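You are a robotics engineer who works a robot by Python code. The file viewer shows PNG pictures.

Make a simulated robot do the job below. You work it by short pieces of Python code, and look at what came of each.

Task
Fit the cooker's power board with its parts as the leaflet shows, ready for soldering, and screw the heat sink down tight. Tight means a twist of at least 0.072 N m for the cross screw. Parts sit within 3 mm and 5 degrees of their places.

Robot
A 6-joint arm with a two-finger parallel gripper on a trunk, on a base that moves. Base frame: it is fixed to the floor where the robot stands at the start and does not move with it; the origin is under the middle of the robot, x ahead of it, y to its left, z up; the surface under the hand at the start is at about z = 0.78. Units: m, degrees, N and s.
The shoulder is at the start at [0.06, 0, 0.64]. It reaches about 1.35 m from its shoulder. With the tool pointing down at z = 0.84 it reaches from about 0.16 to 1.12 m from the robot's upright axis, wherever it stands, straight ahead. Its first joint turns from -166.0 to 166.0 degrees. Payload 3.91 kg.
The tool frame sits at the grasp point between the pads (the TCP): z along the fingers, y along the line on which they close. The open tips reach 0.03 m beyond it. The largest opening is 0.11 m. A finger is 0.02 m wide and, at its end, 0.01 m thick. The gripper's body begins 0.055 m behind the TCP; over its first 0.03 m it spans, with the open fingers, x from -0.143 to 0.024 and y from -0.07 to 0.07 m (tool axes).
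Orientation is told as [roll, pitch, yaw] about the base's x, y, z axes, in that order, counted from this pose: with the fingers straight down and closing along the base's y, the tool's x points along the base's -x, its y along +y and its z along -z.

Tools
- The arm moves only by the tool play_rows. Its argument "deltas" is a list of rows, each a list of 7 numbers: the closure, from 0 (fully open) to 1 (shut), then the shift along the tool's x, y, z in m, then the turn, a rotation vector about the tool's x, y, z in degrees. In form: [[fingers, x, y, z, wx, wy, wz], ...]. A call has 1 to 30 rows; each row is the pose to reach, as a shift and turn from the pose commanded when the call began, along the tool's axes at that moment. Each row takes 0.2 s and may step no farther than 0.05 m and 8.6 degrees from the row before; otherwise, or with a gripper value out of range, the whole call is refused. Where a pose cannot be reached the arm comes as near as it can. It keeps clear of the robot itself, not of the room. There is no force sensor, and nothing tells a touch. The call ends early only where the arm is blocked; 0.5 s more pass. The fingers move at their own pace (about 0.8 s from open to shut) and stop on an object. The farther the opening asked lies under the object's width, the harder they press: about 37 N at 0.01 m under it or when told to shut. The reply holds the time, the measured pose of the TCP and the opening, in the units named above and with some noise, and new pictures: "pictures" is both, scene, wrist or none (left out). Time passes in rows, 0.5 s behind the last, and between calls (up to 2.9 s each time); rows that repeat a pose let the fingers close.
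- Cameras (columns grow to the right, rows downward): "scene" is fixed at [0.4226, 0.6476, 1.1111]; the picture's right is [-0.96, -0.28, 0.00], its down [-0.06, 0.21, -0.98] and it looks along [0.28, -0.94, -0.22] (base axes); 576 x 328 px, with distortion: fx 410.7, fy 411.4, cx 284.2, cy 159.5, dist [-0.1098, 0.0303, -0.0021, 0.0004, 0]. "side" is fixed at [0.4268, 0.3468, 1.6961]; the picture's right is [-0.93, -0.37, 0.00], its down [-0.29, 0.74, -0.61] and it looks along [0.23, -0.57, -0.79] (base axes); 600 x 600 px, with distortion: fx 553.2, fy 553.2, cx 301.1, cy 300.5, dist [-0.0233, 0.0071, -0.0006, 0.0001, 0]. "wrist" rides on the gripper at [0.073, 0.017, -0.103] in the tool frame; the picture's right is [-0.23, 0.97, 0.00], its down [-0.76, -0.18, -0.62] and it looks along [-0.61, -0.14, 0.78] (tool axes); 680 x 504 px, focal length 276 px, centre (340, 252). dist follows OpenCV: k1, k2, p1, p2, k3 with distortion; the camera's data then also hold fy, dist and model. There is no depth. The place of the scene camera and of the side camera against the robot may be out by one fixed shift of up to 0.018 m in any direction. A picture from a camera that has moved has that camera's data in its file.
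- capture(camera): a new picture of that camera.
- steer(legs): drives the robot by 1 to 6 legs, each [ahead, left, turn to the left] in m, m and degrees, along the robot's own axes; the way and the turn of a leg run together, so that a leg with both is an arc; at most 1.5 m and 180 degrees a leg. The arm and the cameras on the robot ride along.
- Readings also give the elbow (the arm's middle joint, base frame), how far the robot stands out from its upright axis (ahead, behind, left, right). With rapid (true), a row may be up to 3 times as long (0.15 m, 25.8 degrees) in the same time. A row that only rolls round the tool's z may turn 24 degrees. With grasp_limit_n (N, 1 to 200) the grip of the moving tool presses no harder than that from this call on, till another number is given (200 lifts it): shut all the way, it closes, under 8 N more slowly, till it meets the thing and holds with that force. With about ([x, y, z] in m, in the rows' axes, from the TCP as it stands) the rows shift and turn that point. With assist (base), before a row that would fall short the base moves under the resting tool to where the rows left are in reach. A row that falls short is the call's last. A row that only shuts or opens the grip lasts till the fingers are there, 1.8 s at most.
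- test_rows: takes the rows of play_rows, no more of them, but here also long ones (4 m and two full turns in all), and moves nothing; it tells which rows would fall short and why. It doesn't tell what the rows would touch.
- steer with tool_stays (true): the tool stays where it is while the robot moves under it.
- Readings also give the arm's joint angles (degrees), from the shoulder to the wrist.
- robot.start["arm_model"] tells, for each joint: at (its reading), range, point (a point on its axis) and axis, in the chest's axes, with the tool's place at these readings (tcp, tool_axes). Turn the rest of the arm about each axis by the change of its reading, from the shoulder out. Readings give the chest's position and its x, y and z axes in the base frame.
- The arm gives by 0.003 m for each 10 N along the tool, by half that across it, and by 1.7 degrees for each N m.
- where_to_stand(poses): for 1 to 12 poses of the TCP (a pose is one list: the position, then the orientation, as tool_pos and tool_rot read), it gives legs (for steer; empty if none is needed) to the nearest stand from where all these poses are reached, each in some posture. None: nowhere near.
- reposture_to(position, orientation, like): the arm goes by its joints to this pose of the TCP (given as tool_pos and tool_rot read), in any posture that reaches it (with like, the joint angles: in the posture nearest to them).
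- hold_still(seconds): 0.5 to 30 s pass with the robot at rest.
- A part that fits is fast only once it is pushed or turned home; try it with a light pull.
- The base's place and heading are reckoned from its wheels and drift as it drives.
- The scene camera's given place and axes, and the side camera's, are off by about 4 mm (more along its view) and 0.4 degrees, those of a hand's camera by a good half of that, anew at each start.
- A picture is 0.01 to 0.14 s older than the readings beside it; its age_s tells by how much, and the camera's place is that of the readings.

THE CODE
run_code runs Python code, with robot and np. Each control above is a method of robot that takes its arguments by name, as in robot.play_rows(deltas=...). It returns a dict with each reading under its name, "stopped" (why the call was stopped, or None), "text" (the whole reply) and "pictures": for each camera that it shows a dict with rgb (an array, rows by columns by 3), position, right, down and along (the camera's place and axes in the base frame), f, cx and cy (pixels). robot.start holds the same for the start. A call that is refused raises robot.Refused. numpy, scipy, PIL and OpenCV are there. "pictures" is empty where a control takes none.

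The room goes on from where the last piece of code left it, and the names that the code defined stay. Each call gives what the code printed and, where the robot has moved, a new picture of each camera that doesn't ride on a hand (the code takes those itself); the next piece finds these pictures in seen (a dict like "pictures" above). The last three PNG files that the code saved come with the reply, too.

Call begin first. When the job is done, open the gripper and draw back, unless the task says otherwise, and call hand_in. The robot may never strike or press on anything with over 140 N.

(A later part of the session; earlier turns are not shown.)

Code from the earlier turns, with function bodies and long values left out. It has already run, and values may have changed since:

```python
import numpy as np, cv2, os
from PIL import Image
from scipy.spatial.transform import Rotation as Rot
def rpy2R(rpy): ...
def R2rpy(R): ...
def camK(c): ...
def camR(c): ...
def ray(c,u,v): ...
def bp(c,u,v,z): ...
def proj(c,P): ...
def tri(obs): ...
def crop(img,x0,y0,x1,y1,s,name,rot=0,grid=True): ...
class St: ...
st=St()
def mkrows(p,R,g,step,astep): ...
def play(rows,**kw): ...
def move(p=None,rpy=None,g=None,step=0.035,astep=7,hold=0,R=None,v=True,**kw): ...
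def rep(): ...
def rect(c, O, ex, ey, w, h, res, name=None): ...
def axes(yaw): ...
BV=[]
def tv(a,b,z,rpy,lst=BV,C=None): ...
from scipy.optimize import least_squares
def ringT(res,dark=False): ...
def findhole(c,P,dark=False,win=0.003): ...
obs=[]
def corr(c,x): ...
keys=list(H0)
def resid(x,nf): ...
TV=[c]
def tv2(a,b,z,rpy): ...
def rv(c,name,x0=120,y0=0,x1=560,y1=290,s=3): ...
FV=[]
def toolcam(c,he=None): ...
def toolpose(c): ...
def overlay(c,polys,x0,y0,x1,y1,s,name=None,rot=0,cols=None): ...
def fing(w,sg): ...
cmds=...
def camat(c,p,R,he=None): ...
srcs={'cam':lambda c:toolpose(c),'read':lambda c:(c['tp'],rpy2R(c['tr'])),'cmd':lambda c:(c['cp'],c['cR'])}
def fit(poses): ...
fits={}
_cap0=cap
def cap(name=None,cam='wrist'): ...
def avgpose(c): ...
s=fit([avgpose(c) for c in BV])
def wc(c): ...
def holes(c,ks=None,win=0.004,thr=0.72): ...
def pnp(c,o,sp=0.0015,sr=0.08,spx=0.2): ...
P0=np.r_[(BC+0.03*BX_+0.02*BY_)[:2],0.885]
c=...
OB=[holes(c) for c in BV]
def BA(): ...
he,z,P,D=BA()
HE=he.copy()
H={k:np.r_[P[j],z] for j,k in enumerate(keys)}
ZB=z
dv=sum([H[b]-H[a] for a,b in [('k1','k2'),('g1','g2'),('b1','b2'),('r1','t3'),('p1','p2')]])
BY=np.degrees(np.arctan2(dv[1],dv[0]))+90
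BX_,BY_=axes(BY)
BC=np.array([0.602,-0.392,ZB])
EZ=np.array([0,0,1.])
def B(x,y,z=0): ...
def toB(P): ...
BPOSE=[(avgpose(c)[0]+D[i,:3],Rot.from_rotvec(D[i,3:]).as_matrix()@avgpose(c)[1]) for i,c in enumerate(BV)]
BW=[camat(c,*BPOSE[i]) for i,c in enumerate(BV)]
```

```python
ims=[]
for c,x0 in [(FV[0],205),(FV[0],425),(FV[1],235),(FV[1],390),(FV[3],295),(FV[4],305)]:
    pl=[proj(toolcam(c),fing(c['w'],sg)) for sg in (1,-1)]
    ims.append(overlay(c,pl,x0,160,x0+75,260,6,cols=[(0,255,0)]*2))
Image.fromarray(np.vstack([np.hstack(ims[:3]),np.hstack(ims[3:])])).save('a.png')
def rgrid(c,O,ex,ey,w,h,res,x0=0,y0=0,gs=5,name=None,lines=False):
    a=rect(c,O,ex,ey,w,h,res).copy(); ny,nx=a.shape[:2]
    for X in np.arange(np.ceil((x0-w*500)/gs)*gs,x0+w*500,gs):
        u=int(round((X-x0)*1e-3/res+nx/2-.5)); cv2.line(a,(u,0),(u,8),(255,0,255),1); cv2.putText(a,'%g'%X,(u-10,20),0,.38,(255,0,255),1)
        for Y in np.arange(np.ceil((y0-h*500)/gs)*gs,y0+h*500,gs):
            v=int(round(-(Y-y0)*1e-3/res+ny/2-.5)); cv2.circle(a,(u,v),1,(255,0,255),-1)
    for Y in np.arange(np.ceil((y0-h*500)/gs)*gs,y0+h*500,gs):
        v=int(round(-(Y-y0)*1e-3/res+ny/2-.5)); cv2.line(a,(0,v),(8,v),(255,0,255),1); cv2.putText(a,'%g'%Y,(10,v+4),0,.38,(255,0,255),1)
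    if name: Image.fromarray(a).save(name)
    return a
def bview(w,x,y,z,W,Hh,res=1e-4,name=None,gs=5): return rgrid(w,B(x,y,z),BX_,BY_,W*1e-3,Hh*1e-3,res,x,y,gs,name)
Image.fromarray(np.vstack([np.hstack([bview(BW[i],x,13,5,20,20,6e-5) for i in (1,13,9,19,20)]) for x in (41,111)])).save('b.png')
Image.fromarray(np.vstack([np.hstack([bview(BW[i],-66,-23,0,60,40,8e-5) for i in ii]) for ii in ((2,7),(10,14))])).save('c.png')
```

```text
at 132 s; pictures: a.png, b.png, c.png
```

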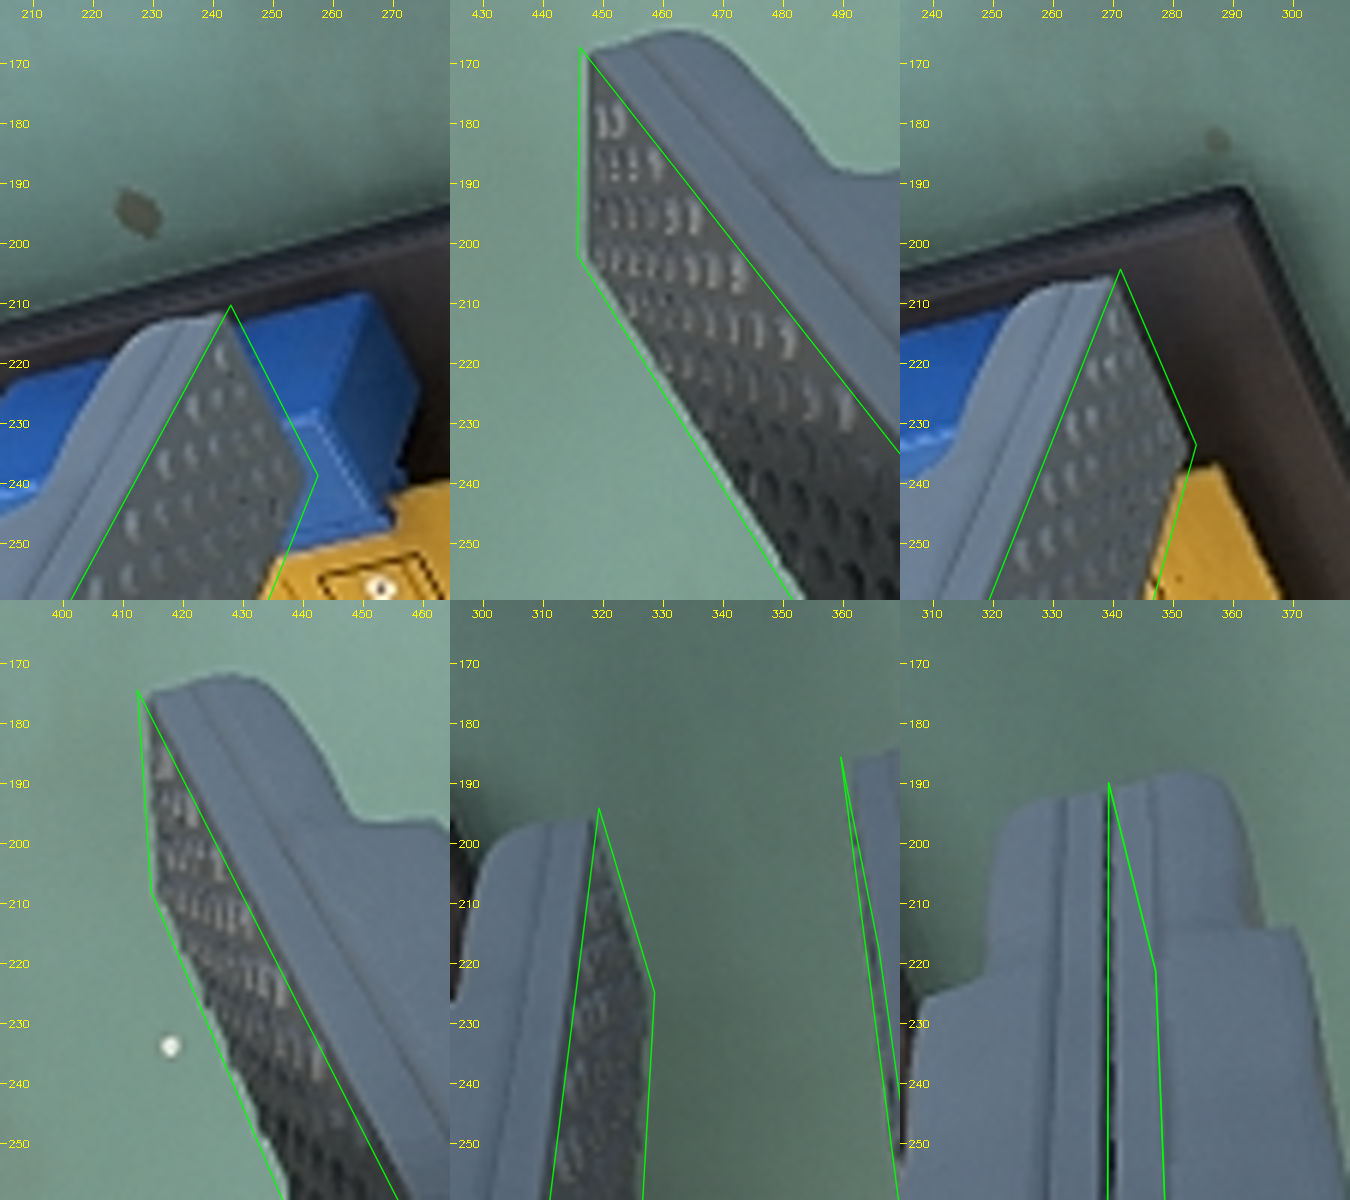

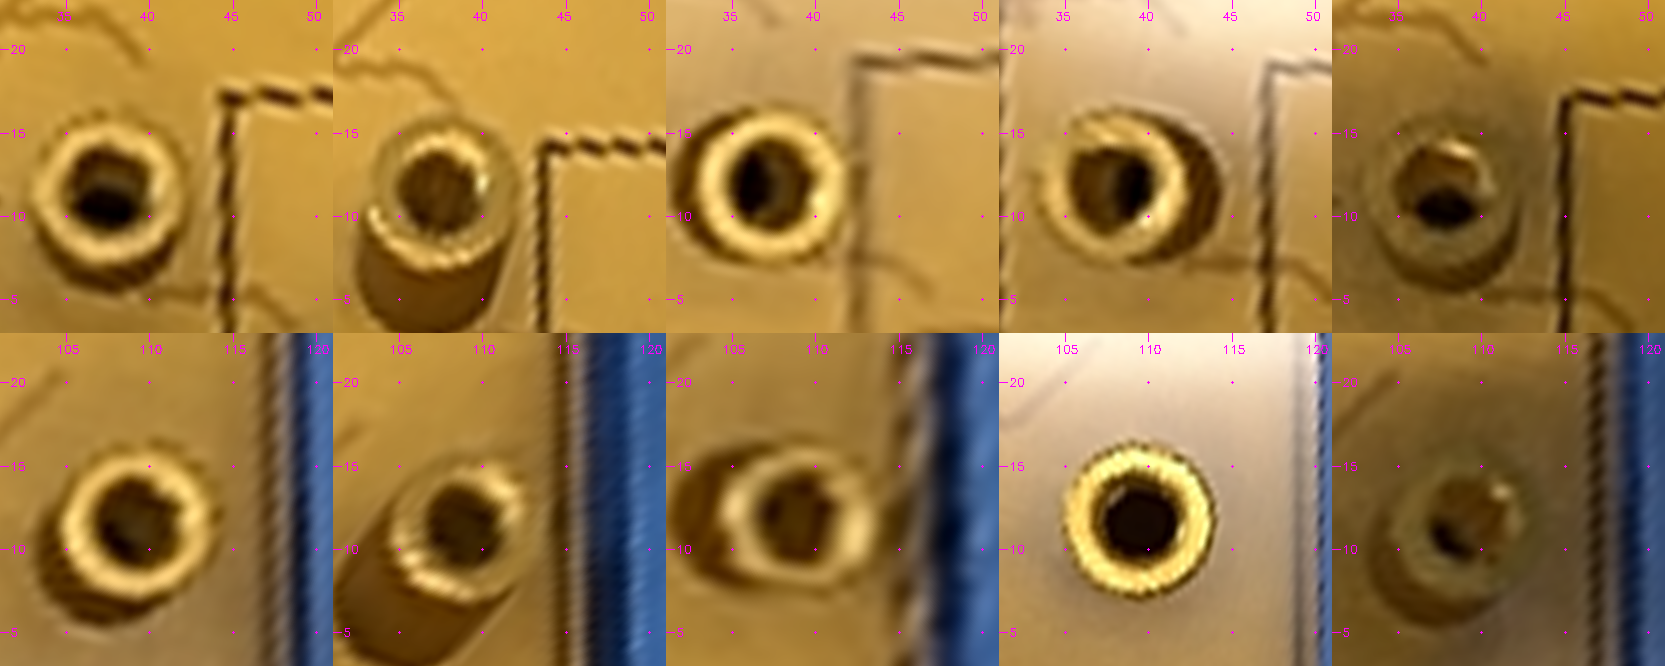

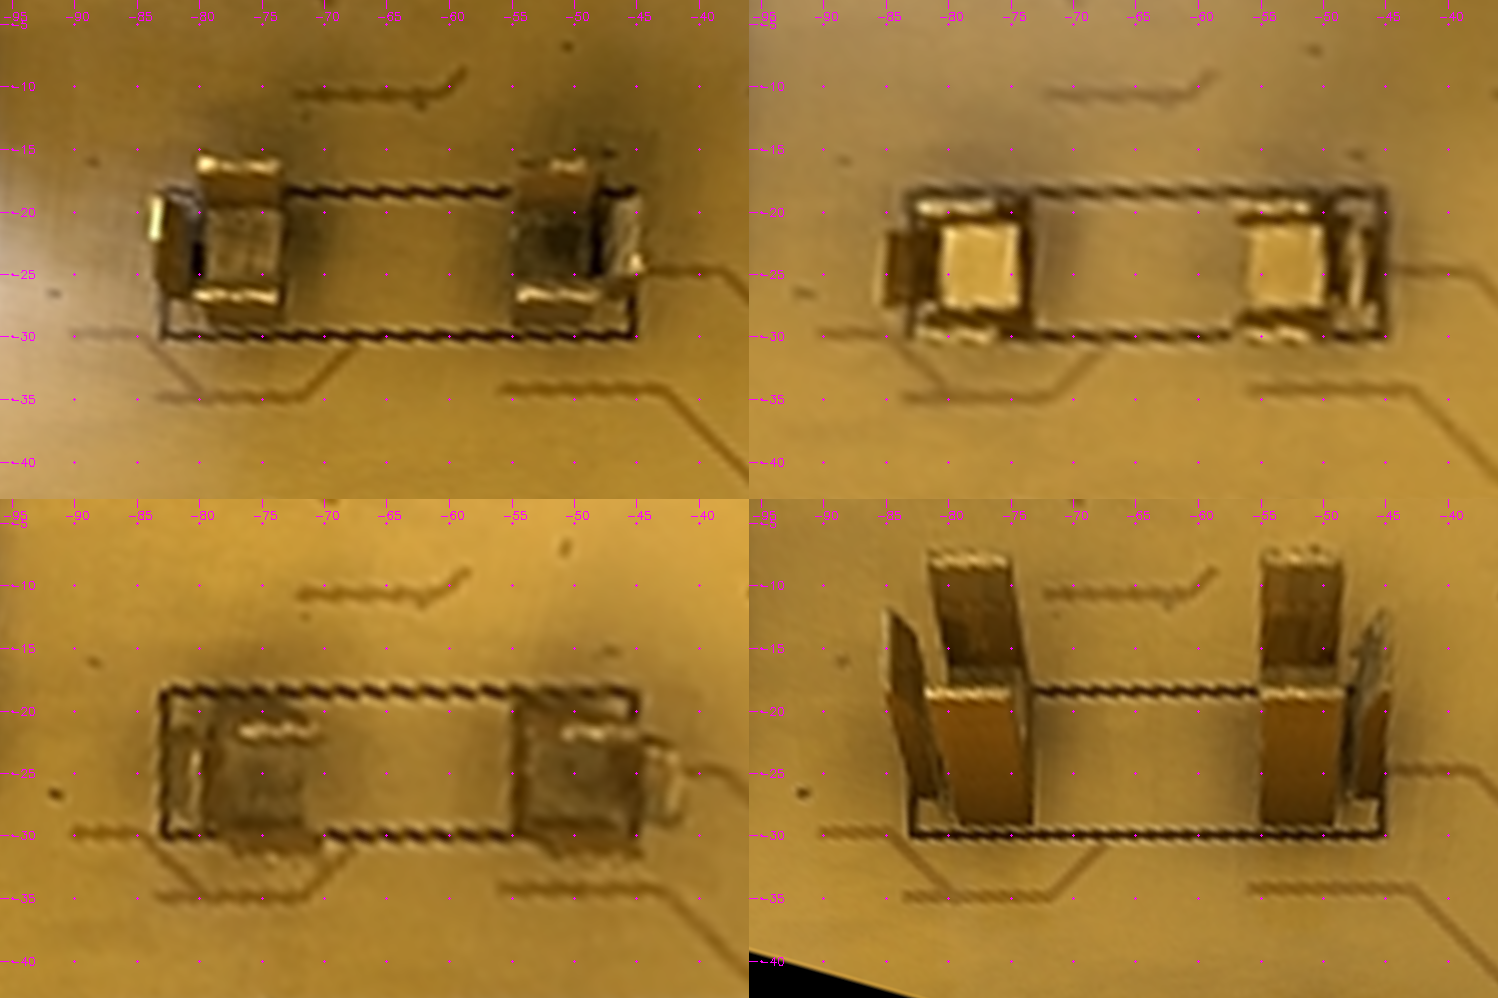

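```python
TY=-107.0; TX_,TY_=axes(TY); TC=np.array([0.77,0.005,0.79])
def T(x,y,z=0): return TC+(x*TX_+y*TY_+z*EZ)*1e-3
def toT(P): return np.array([(P-TC)@TX_,(P-TC)@TY_,(P-TC)@EZ])*1e3
TW=[wc(c) for c in TV]
def tview(w,x,y,z,W,Hh,res=1e-4,name=None,gs=5): return rgrid(w,T(x,y,z),TX_,TY_,W*1e-3,Hh*1e-3,res,x,y,gs,name)
def match(ws,F,x,y,z,W,Hh,ref=0,sr=8):
    # returns pixel observations of the patch centre in each view
    res=2e-4; X=(F(1,0)-F(0,0))*1e3; Y=(F(0,1)-F(0,0))*1e3
    t=rect(ws[ref],F(x,y,z),X,Y,W*1e-3,Hh*1e-3,res); o=[]
    for w in ws:
        a=rect(w,F(x,y,z),X,Y,(W+2*sr)*1e-3,(Hh+2*sr)*1e-3,res)
        m=cv2.matchTemplate(a,t,cv2.TM_CCOEFF_NORMED); _,s,_,(u,v)=cv2.minMaxLoc(m)
        dx=(u+t.shape[1]/2-a.shape[1]/2)*res*1e3; dy=-(v+t.shape[0]/2-a.shape[0]/2)*res*1e3
        if s>0.6: o.append((w,*proj(w,F(x+dx,y+dy,z))[0]))
    return o
for nm,(x,y,z,W,Hh) in {'bridge':(4,9,12,26,16),'igbt':(50,9,12,13,16),'hsR':(-37,-45,8,14,14),'hsL':(-109,-45,8,14,14),'yel':(78,-53,5,14,22),'wood':(50,-25,0,40,14),'fuse':(12,-52,12,30,7)}.items():
    for it in range(3):
        o=match(TW[1:],T,x,y,z,W,Hh); P,e=tri(o); x,y,z=toT(P)
    print(nm,np.round(toT(P),1),len(o),np.abs(e).max())
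tview(TW[1],0,-10,12,250,170,2e-4,'a.png',10);
```

```text
bridge [ 5.3  7.7 17.3] 6 1.3
igbt [50.3  8.4 17.3] 5 0.8
hsR [-34.7 -45.   12.7] 5 2.7
hsL [-105.5  -46.3   13.5] 3 0.7
yel [ 78.8 -55.2  11.7] 5 4.3
wood [ 51.  -25.3   3.8] 5 1.3
fuse [ 13.1 -52.5  16.9] 5 0.8
at 132 s; pictures: a.png
```

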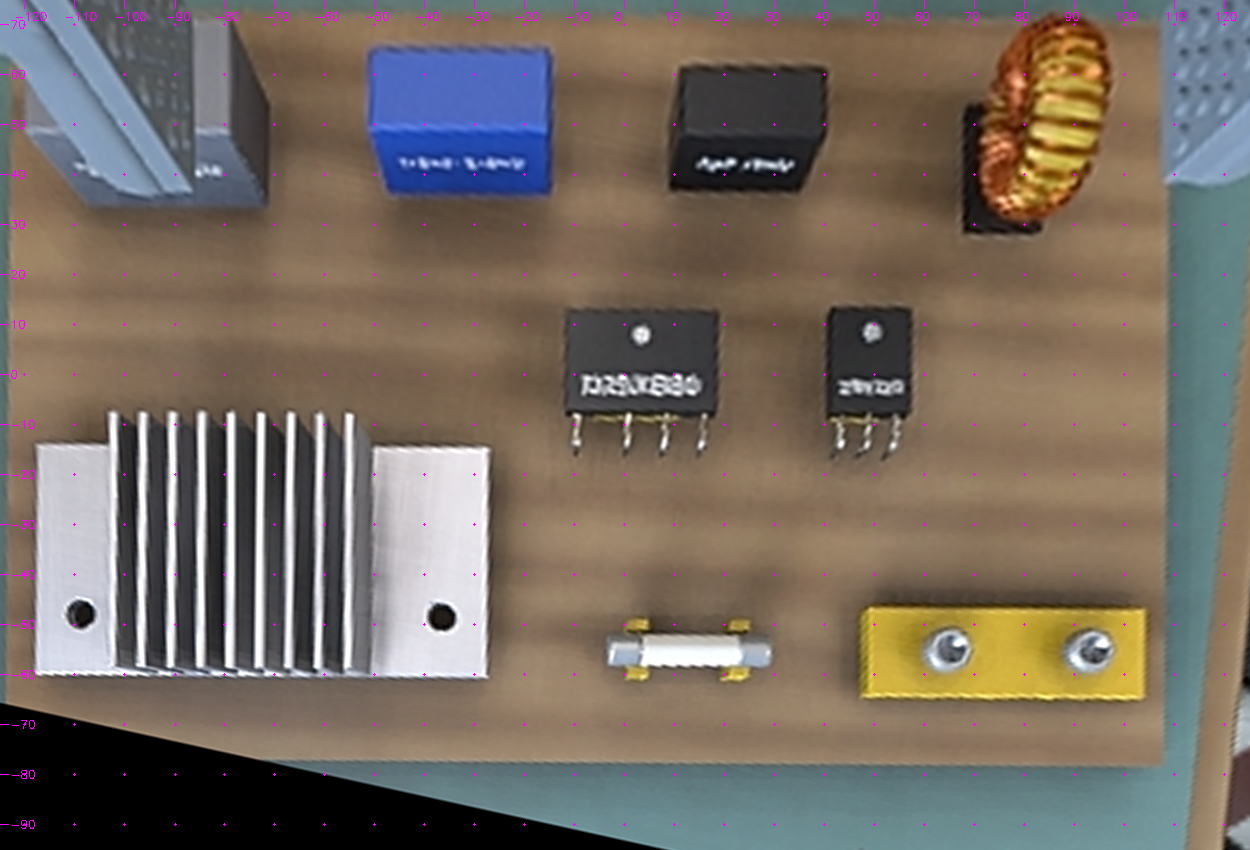

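```python
Image.fromarray(np.vstack([tview(TW[i],25,0,17.3,90,40,7e-5) for i in (2,6)])).save('a.png')
def tvert(w,x,y,z,W,Hh,res=1e-4,name=None,gs=5): return rgrid(w,T(x,y,z),TX_,EZ,W*1e-3,Hh*1e-3,res,x,z,gs,name)
Image.fromarray(np.vstack([tvert(TW[i],25,-8.3,11,90,24,7e-5) for i in (4,5,6)])).save('b.png')
Image.fromarray(np.vstack([tvert(TW[i],25,-13.3,11,90,24,7e-5) for i in (4,5,6)])).save('c.png')
```

```text
at 132 s; pictures: a.png, b.png, c.png
```

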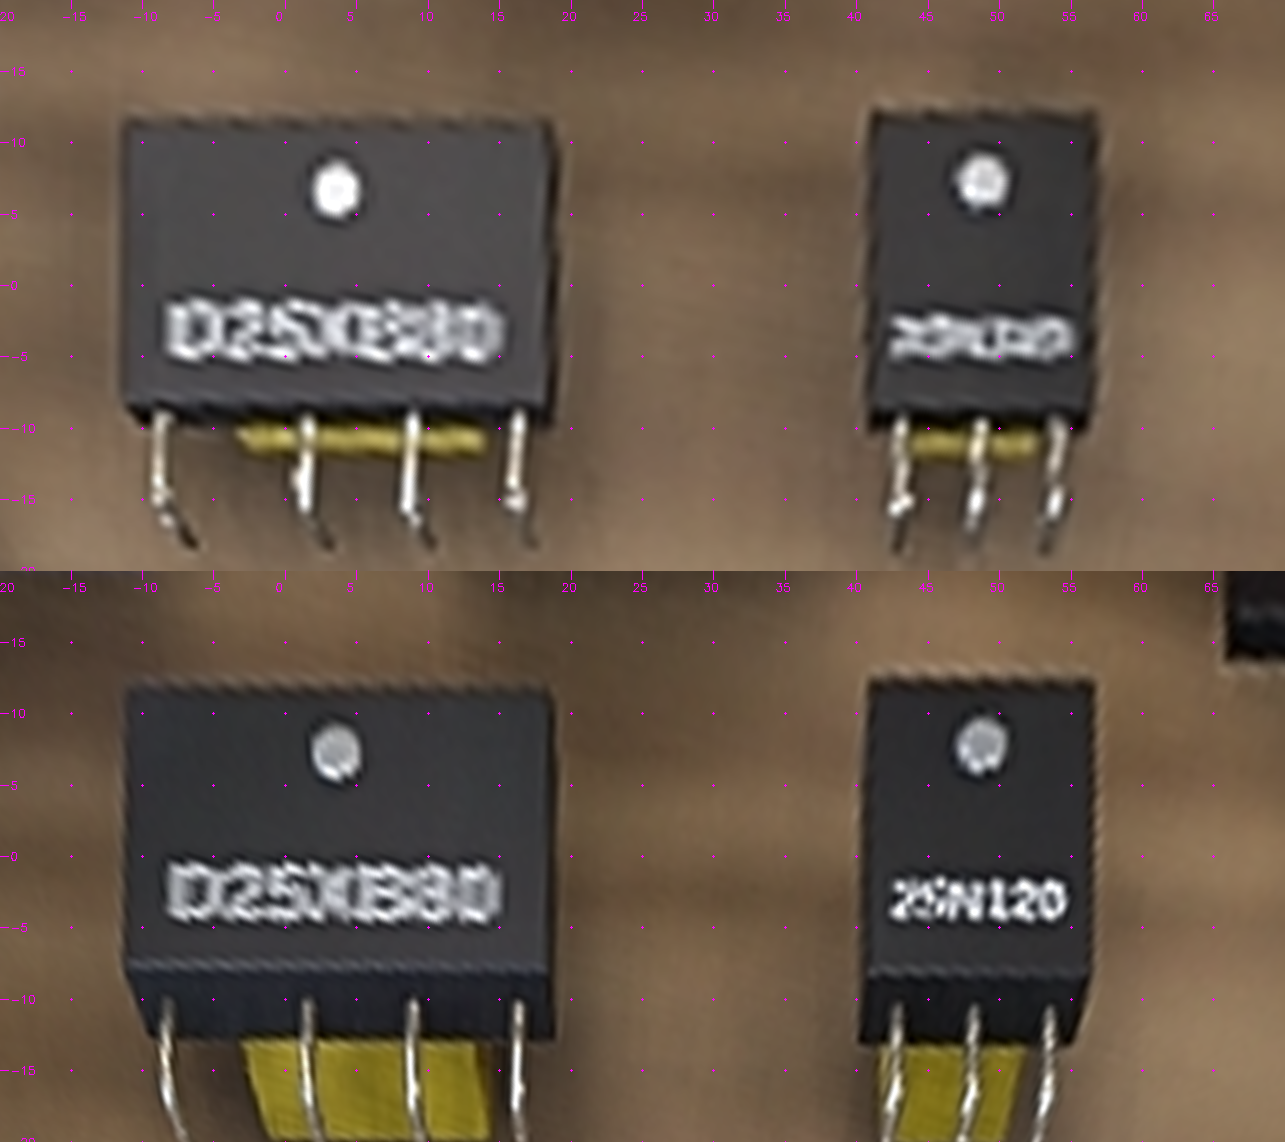

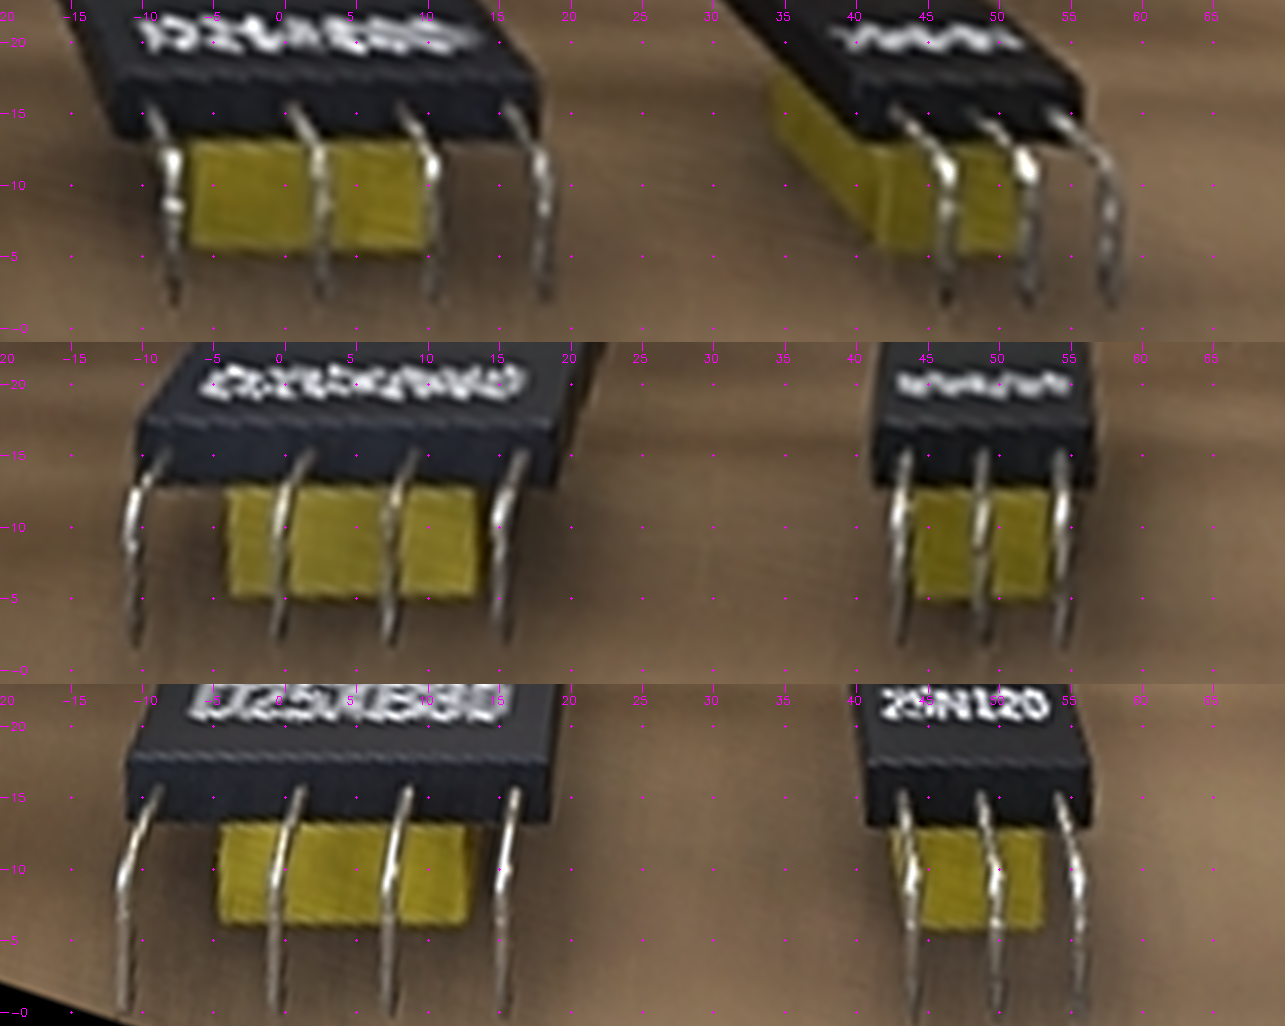

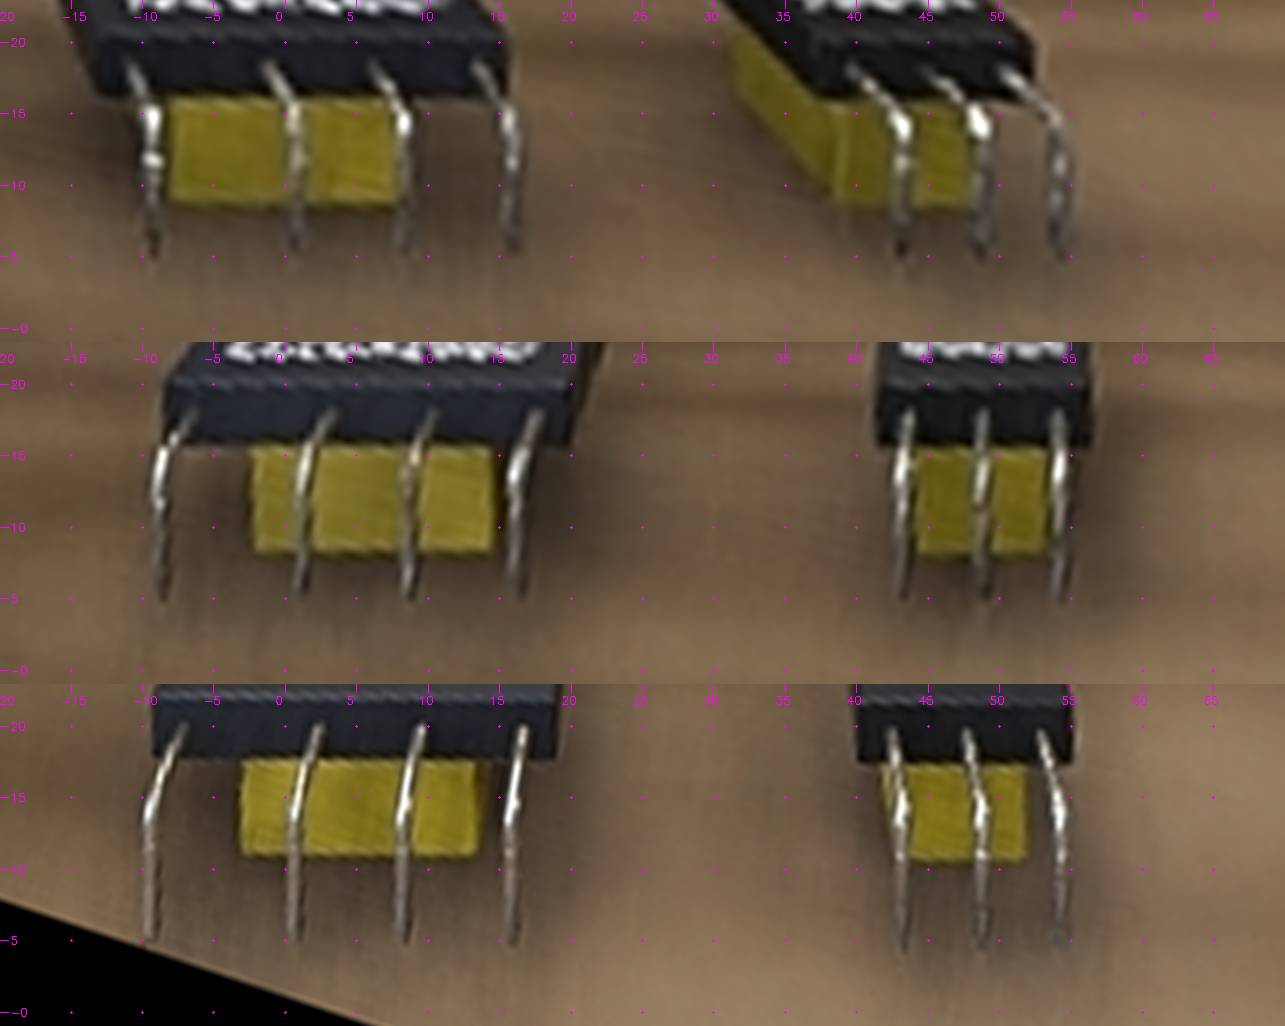

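```python
def G(wmm): return float(np.clip(1-wmm/110.,0,1))
def goto(P,yaw=None,g=None,step=0.03,hold=1,v=False,**kw):
    R=st.R if yaw is None else rpy2R([0,0,yaw])
    return move(np.array(P)-R[:,2]*0.03,R=R,g=g,step=step,hold=hold,v=v,**kw)
def tipof(p,R): return p+R[:,2]*0.03
HX,HY,HZ=np.array([0,-1.,0]),np.array([-1.,0,0]),np.array([0,0,-1.])
def Hd(x,y,z): return np.array([0,0,0.03])+(x*HX+y*HY+z*HZ)*1e-3
def hview(c,x,y,z,W,Hh,res=7e-5,name=None,gs=5): return rgrid(toolcam(c),Hd(x,y,z),HX,HY,W*1e-3,Hh*1e-3,res,x,y,gs,name)
def box(F,x0,x1,y0,y1,z0,z1):
    top=[F(x0,y0,z1),F(x1,y0,z1),F(x1,y1,z1),F(x0,y1,z1),F(x0,y0,z1)]
    fr=[F(x0,y0,z1),F(x0,y0,z0),F(x1,y0,z0),F(x1,y0,z1)]
    return [top,fr]
def show(w,polys,ctr,name='a.png',W=130,Hh=95,s=9,cols=None):
    u,v=proj(w,ctr)[0]; x0=int(max(0,u-W/2)); y0=int(max(0,v-Hh/2))
    return overlay(w,[proj(w,p) for p in polys],x0,y0,x0+W,y0+Hh,s,name,rot=2,cols=cols or [(0,255,0)]*len(polys))
goto(B(60,10,100)); goto(T(3.7,-9.7,100),TY,g=G(38),grasp_limit_n=15); goto(T(3.7,-9.7,28),hold=2)
c=cap(); rep(); print(toT(tipof(*avgpose(c))))
tview(wc(c),10,0,17.6,90,60,7e-5,'a.png');
```

```text
t 139.3 pos [0.7694, 0.0155, 0.8496] rot [0.3, -0.1, -106.7] w 0.038 err mm [0.1 0.1 1.6] deg [-0.18 -0.26  0.3 ] j [-1.3, 12.9, 0.0, 97.8, -0.2, 69.0, 108.1]
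[ 3.2463 -9.7811 28.8243]
at 139 s; pictures: scene, side, a.png
```

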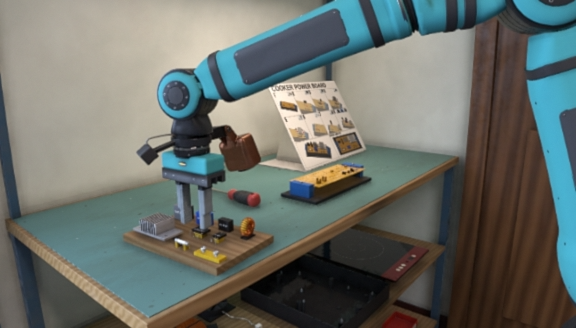

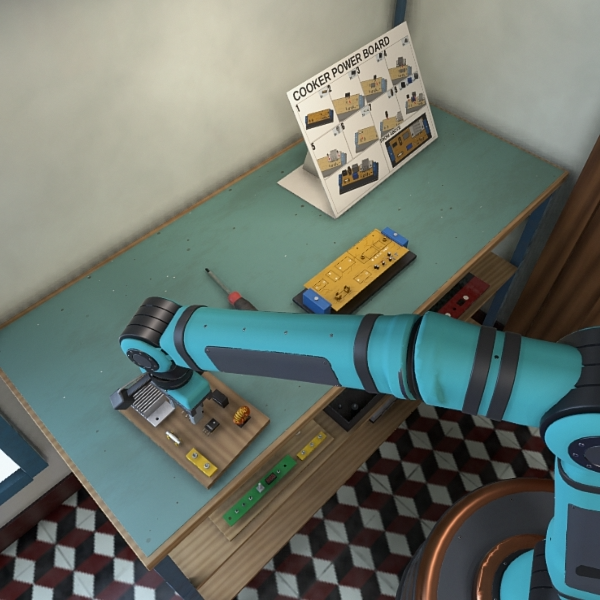

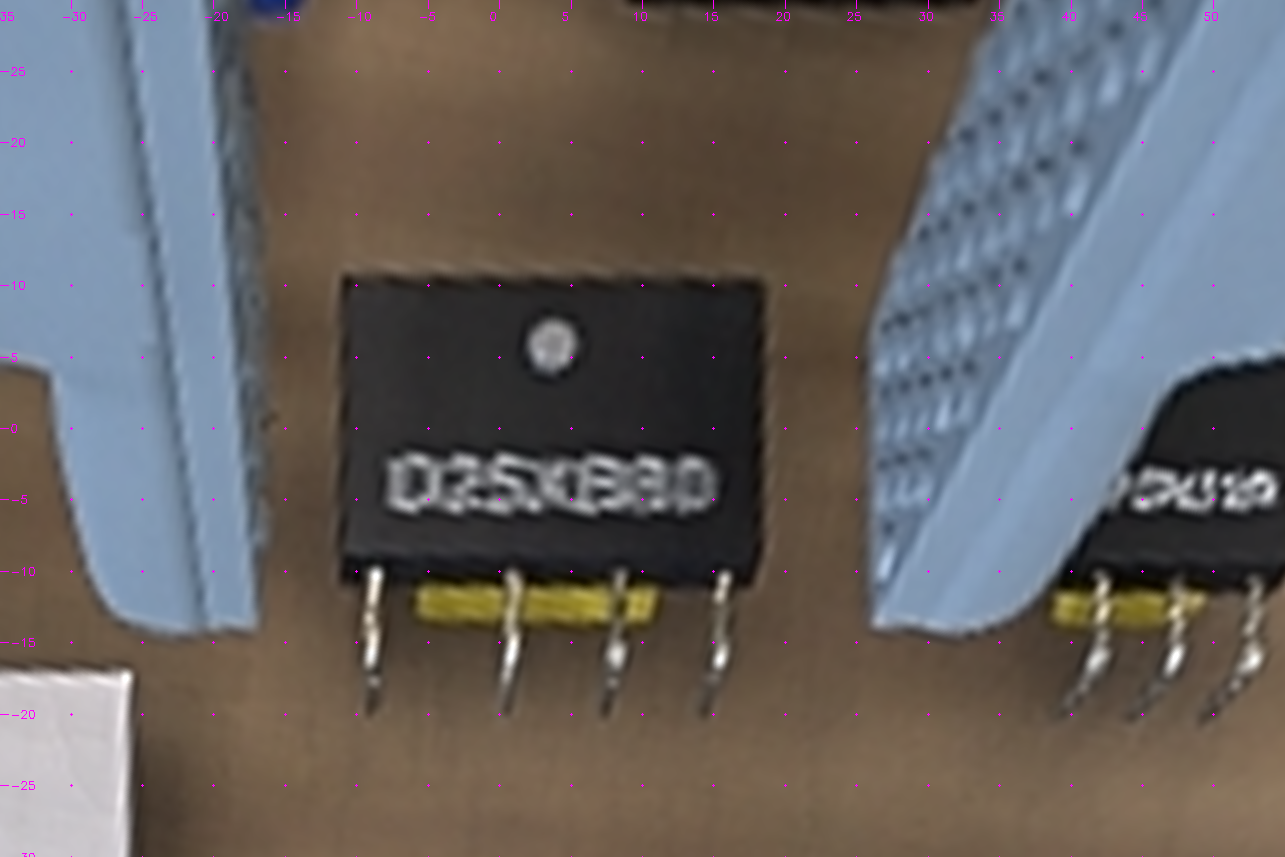

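```python
from scipy.ndimage import map_coordinates
TV.append(c)
def fproj(w,P):
    q=(np.asarray(P)-w['position'])@camR(w).T; return w['f']*q[...,:2]/q[...,2:]+[w['cx'],w['cy']]
def fmask(c):
    m=np.zeros(c['rgb'].shape[:2],np.uint8); t=toolcam(c)
    for sg in (1,-1):
        for (za,zb,th) in ((0.031,0.005,0.0115),(0.012,-0.06,0.02)):
            P=np.array([[x,sg*(c['w']/2+y),z] for x in (-0.011,0.011) for y in (-0.001,th) for z in (za,zb)])
            cv2.fillConvexPoly(m,cv2.convexHull(fproj(t,P).astype(np.int32)),1)
    cv2.fillPoly(m,[np.array([[0,330],[130,315],[580,245],[680,300],[680,504],[0,504]])],1)
    return cv2.dilate(m,np.ones((5,5),np.uint8))
def edgeobs(w,mask,A,Bp,n=8,sr=2.5,thr=5,t0=0.15):
    # returns list of (t, pixel, normal)
    img=w['rgb'].astype(np.float32); out=[]
    a,b=fproj(w,A),fproj(w,Bp); d=(b-a)/np.linalg.norm(b-a); nr=np.array([-d[1],d[0]])
    s=np.arange(-sr-1,sr+1.01,0.25)
    for t in np.linspace(t0,1-t0,n):
        u=fproj(w,A+(Bp-A)*t)
        if not(5<u[0]<675 and 5<u[1]<499) or (mask is not None and mask[int(u[1]),int(u[0])]): continue
        pts=u+s[:,None,None]*nr+np.arange(-1.5,1.6,0.75)[None,:,None]*d
        pr=np.stack([map_coordinates(img[...,k],[pts[...,1],pts[...,0]],order=1).mean(1) for k in range(3)],1)
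        g=np.linalg.norm(pr[8:]-pr[:-8],axis=1)/2; ss=s[4:-4]; i=np.argmax(g)
        if i==0 or i==len(g)-1 or g[i]<thr: continue
        wt=np.clip(g-0.7*g[i],0,None)*(np.abs(ss-ss[i])<1.3); out.append((t,u+nr*(wt@ss/wt.sum()),nr))
    return out
# boxes: x0,x1,y0,y1,ztop,thickness
TB={'tray':[-121,110,-78,73,4,15],'br':[-11.3,18.7,-8.2,11.8,17.3,4.6],'ig':[40.8,56.7,-8.5,12.3,17.3,4.8],'grey':[-110,-74,37,58,34,30],'blue':[-48.5,-14.5,39.5,54.5,30,26],'black':[10,36,40.5,53.5,25,21],'yel':[49,105,-64.5,-46.5,10,6],'hs':[-117.5,-27,-60.5,-14.5,13,4]}
def boxedges(b):
    x0,x1,y0,y1,z=b[:5]
    return [((x0,y0,z),(x1,y0,z),(0,-1)),((x1,y0,z),(x1,y1,z),(1,0)),((x1,y1,z),(x0,y1,z),(0,1)),((x0,y1,z),(x0,y0,z),(-1,0))]
def drawTB(w,name=None,s=3):
    pl=[fproj(w,np.array([T(*e[0]) for e in boxedges(b)]+[T(*boxedges(b)[0][0])])) for b in TB.values()]
    return overlay(w,pl,120,0,560,290,s,name,rot=2,cols=[(0,255,0)]*len(pl))
drawTB(wc(TV[3]),'a.png'); drawTB(wc(TV[6]),'b.png'); drawTB(wc(TV[4]),'c.png');
```

```text
at 139 s; pictures: a.png, b.png, c.png
```

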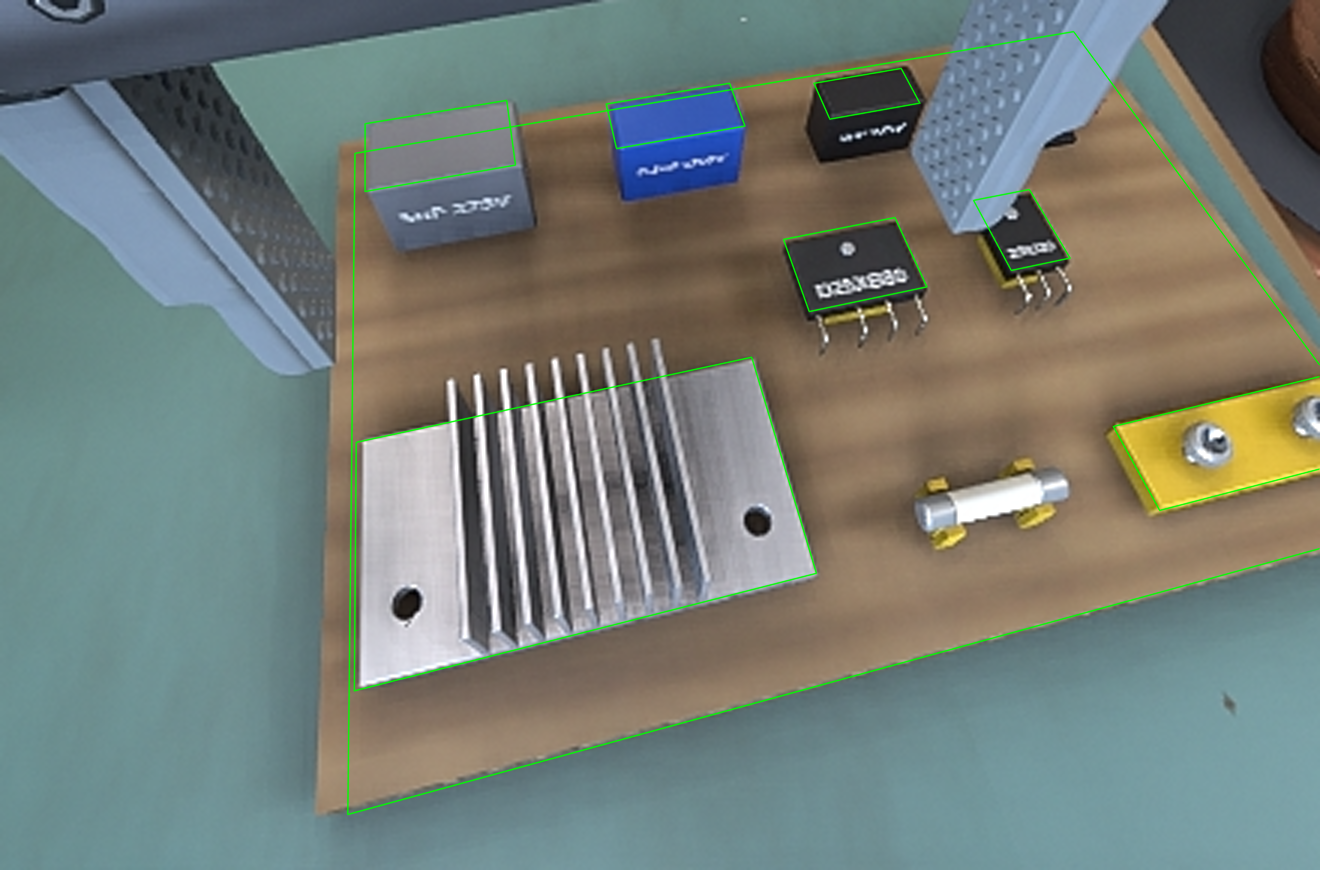

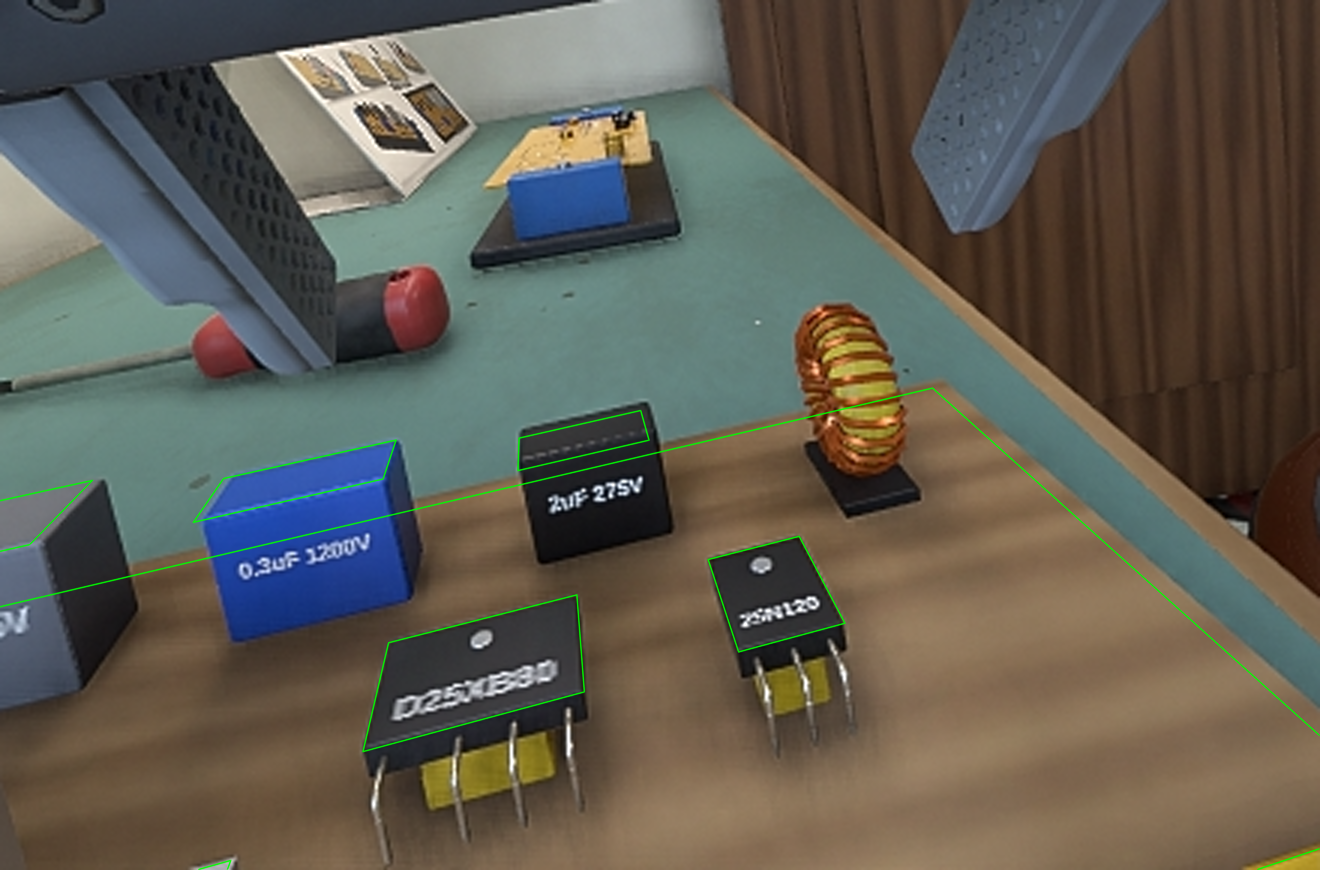

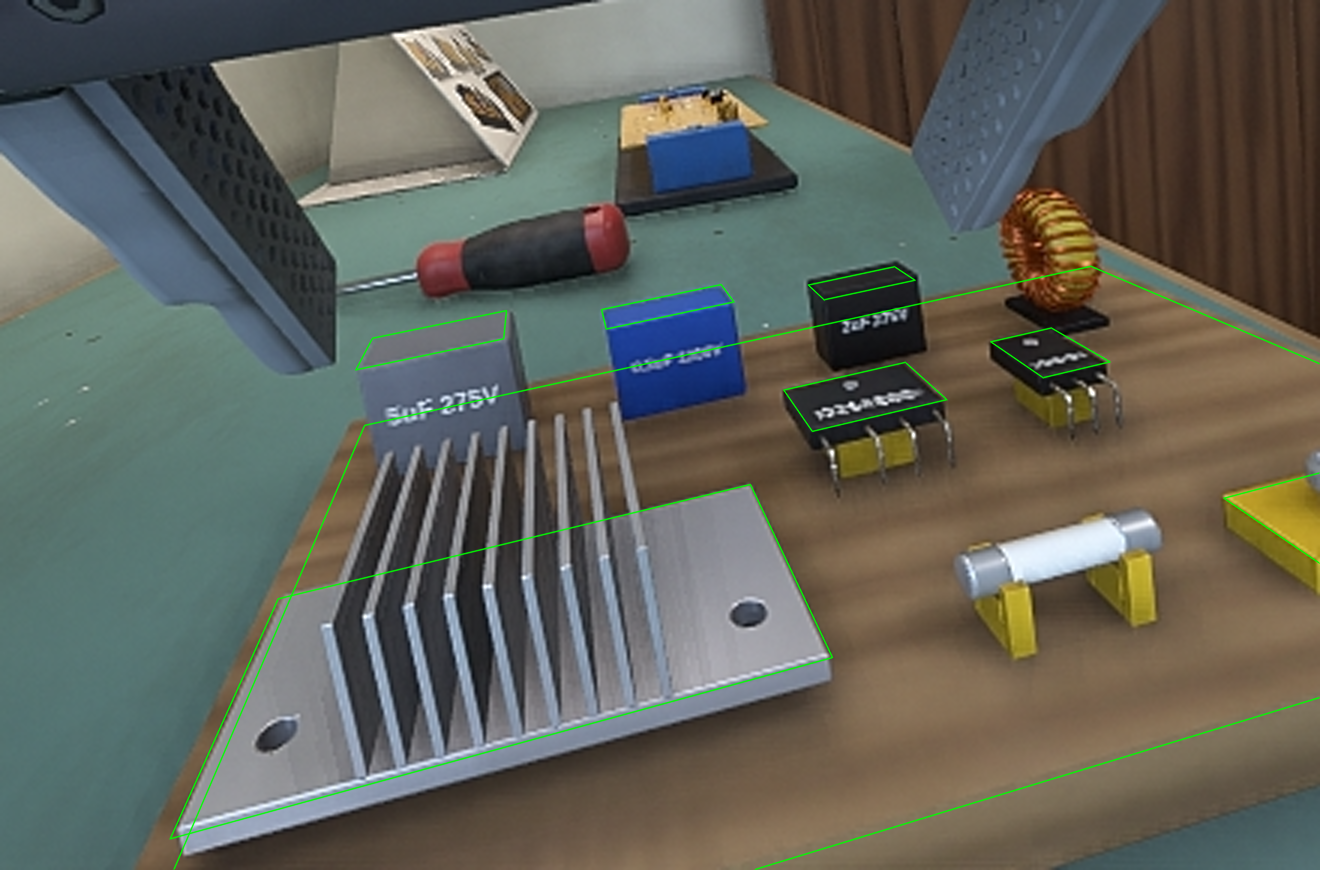

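```python
TB['tray'][:4]=[-126.5,113,-78,76]; TB['grey'][:5]=[-109.3,-73,37,58,33.7]; TB['blue'][:5]=[-47.3,-13.7,39.5,54.5,29.8]; TB['black'][:5]=[10.5,37.3,40.5,53.5,26]; TB['hs'][:2]=[-116.9,-27.1]
def Tv(P,dy=0):
    X,Y=axes(TY+dy); P=np.asarray(P,float); return TC+(P[...,0:1]*X+P[...,1:2]*Y+P[...,2:3]*EZ)*1e-3
def collect(c,w,names,sr=2.5):
    mask=fmask(c); cp=toT(w['position']); O=[]
    for nm in names:
        b=TB[nm]
        for j,(A,Bp,nr) in enumerate(boxedges(b)):
            A=np.array(A,float);Bp=np.array(Bp,float); M=(A+Bp)/2
            if (cp[:2]-M[:2])@nr>0:
                a,b2=fproj(w,Tv(A)),fproj(w,Tv(Bp)); d=(b2-a)/np.linalg.norm(b2-a)
                th=abs(np.cross(np.r_[d,0],np.r_[fproj(w,Tv(M-[0,0,b[5]]))-a,0])[2])
                if th<6 or nm in('tray','hs','yel'): continue
            for t,u,n_ in edgeobs(w,mask,Tv(A),Tv(Bp),n=14 if nm in('tray','hs') else 6,sr=sr,t0=0.04 if nm=='hs' else 0.15):
                if nm=='hs' and j==2 and 0.15<t<0.85: continue
                if nm=='tray' and j==2: continue
                O.append((nm,j,t,u,n_))
    return O
def eres(w,O,boxes,dy=0):
    E={nm:boxedges(b) for nm,b in boxes.items()}
    P=np.array([np.array(E[nm][j][0])*(1-t)+np.array(E[nm][j][1])*t for nm,j,t,u,n_ in O])
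    return ((fproj(w,Tv(P,dy))-np.array([o[3] for o in O]))*np.array([o[4] for o in O])).sum(1)
names=list(TB); TP0=[avgpose(c) for c in TV]; TD=np.zeros((len(TV),6))
def twc(i,D): return camat(TV[i],TP0[i][0]+D[:3],Rot.from_rotvec(D[3:]).as_matrix()@TP0[i][1])
for it in range(4):
    OO=[collect(c,twc(i,TD[i]),names,sr=3 if it<2 else 2) for i,c in enumerate(TV)]
    b0=np.concatenate([TB[n][:5] for n in names])
    def res(x):
        bx={n:x[1+5*i:6+5*i] for i,n in enumerate(names)}; D=x[1+5*len(names):].reshape(-1,6)*1e-3
        return np.concatenate([eres(twc(i,D[i]),OO[i],bx,x[0])/0.5 for i in range(len(TV))]+[(D[:,:3]/0.0004).ravel(),np.degrees(D[:,3:]).ravel()/0.06,(x[1:1+len(b0)]-b0)/5])
    s=least_squares(res,np.r_[0,b0,TD.ravel()*1e3],loss='cauchy',f_scale=1.5)
    TY+=s.x[0]; TX_,TY_=axes(TY); TD=s.x[1+len(b0):].reshape(-1,6)*1e-3
    for i,n in enumerate(names): TB[n][:5]=s.x[1+5*i:6+5*i]
    print(it,TY,np.median(np.abs(s.fun)),[len(o) for o in OO])
for n,b in TB.items(): print(n,np.round(b[:5],1),'ctr',np.round([(b[0]+b[1])/2,(b[2]+b[3])/2],1),'size',np.round([b[1]-b[0],b[3]-b[2]],1))
print(np.round(TD[:,:3]*1e3,1))
TW=[twc(i,TD[i]) for i in range(len(TV))]
drawTB(TW[7],'a.png'); drawTB(TW[5],'b.png');
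```

```text
0 -107.48037804674769 0.1786523457638485 [89, 137, 119, 135, 154, 118, 124, 89]
1 -107.47909959688312 0.1762731246125371 [90, 131, 124, 135, 151, 120, 126, 87]
2 -107.47777542906466 0.18400140968555267 [94, 131, 124, 133, 154, 126, 125, 87]
3 -107.47996382708268 0.18681891432824554 [93, 130, 122, 133, 154, 127, 125, 86]
tray [-126.4  113.5  -77.5   76.8    3.7] ctr [-6.5 -0.4] size [239.9 154.3]
br [-11.4  18.7  -8.2  11.8  16.9] ctr [3.7 1.8] size [30. 20.]
ig [40.8 56.6 -8.4 12.5 17. ] ctr [48.7  2.1] size [15.8 20.9]
grey [-110.5  -73.    36.5   58.3   33. ] ctr [-91.7  47.4] size [37.5 21.7]
blue [-48.1 -14.8  39.6  55.3  28.9] ctr [-31.5  47.4] size [33.3 15.7]
black [10.  37.5 40.8 54.5 25.9] ctr [23.7 47.6] size [27.6 13.6]
yel [ 50.9 106.2 -63.8 -45.6   9.9] ctr [ 78.5 -54.7] size [55.3 18.2]
hs [-116.3  -26.5  -61.4  -14.7   12.7] ctr [-71.4 -38. ] size [89.7 46.6]
[[ 0.1  0.  -0.3]
 [-0.7 -0.  -0.1]
 [-0.1 -0.4 -1.3]
 [ 0.1 -0.4  0.4]
 [-0.2  0.6 -0. ]
 [ 0.5  0.6  0.4]
 [ 0.1  0.2 -0.4]
 [ 0.  -0.2  0.6]]
at 139 s; pictures: a.png, b.png
```

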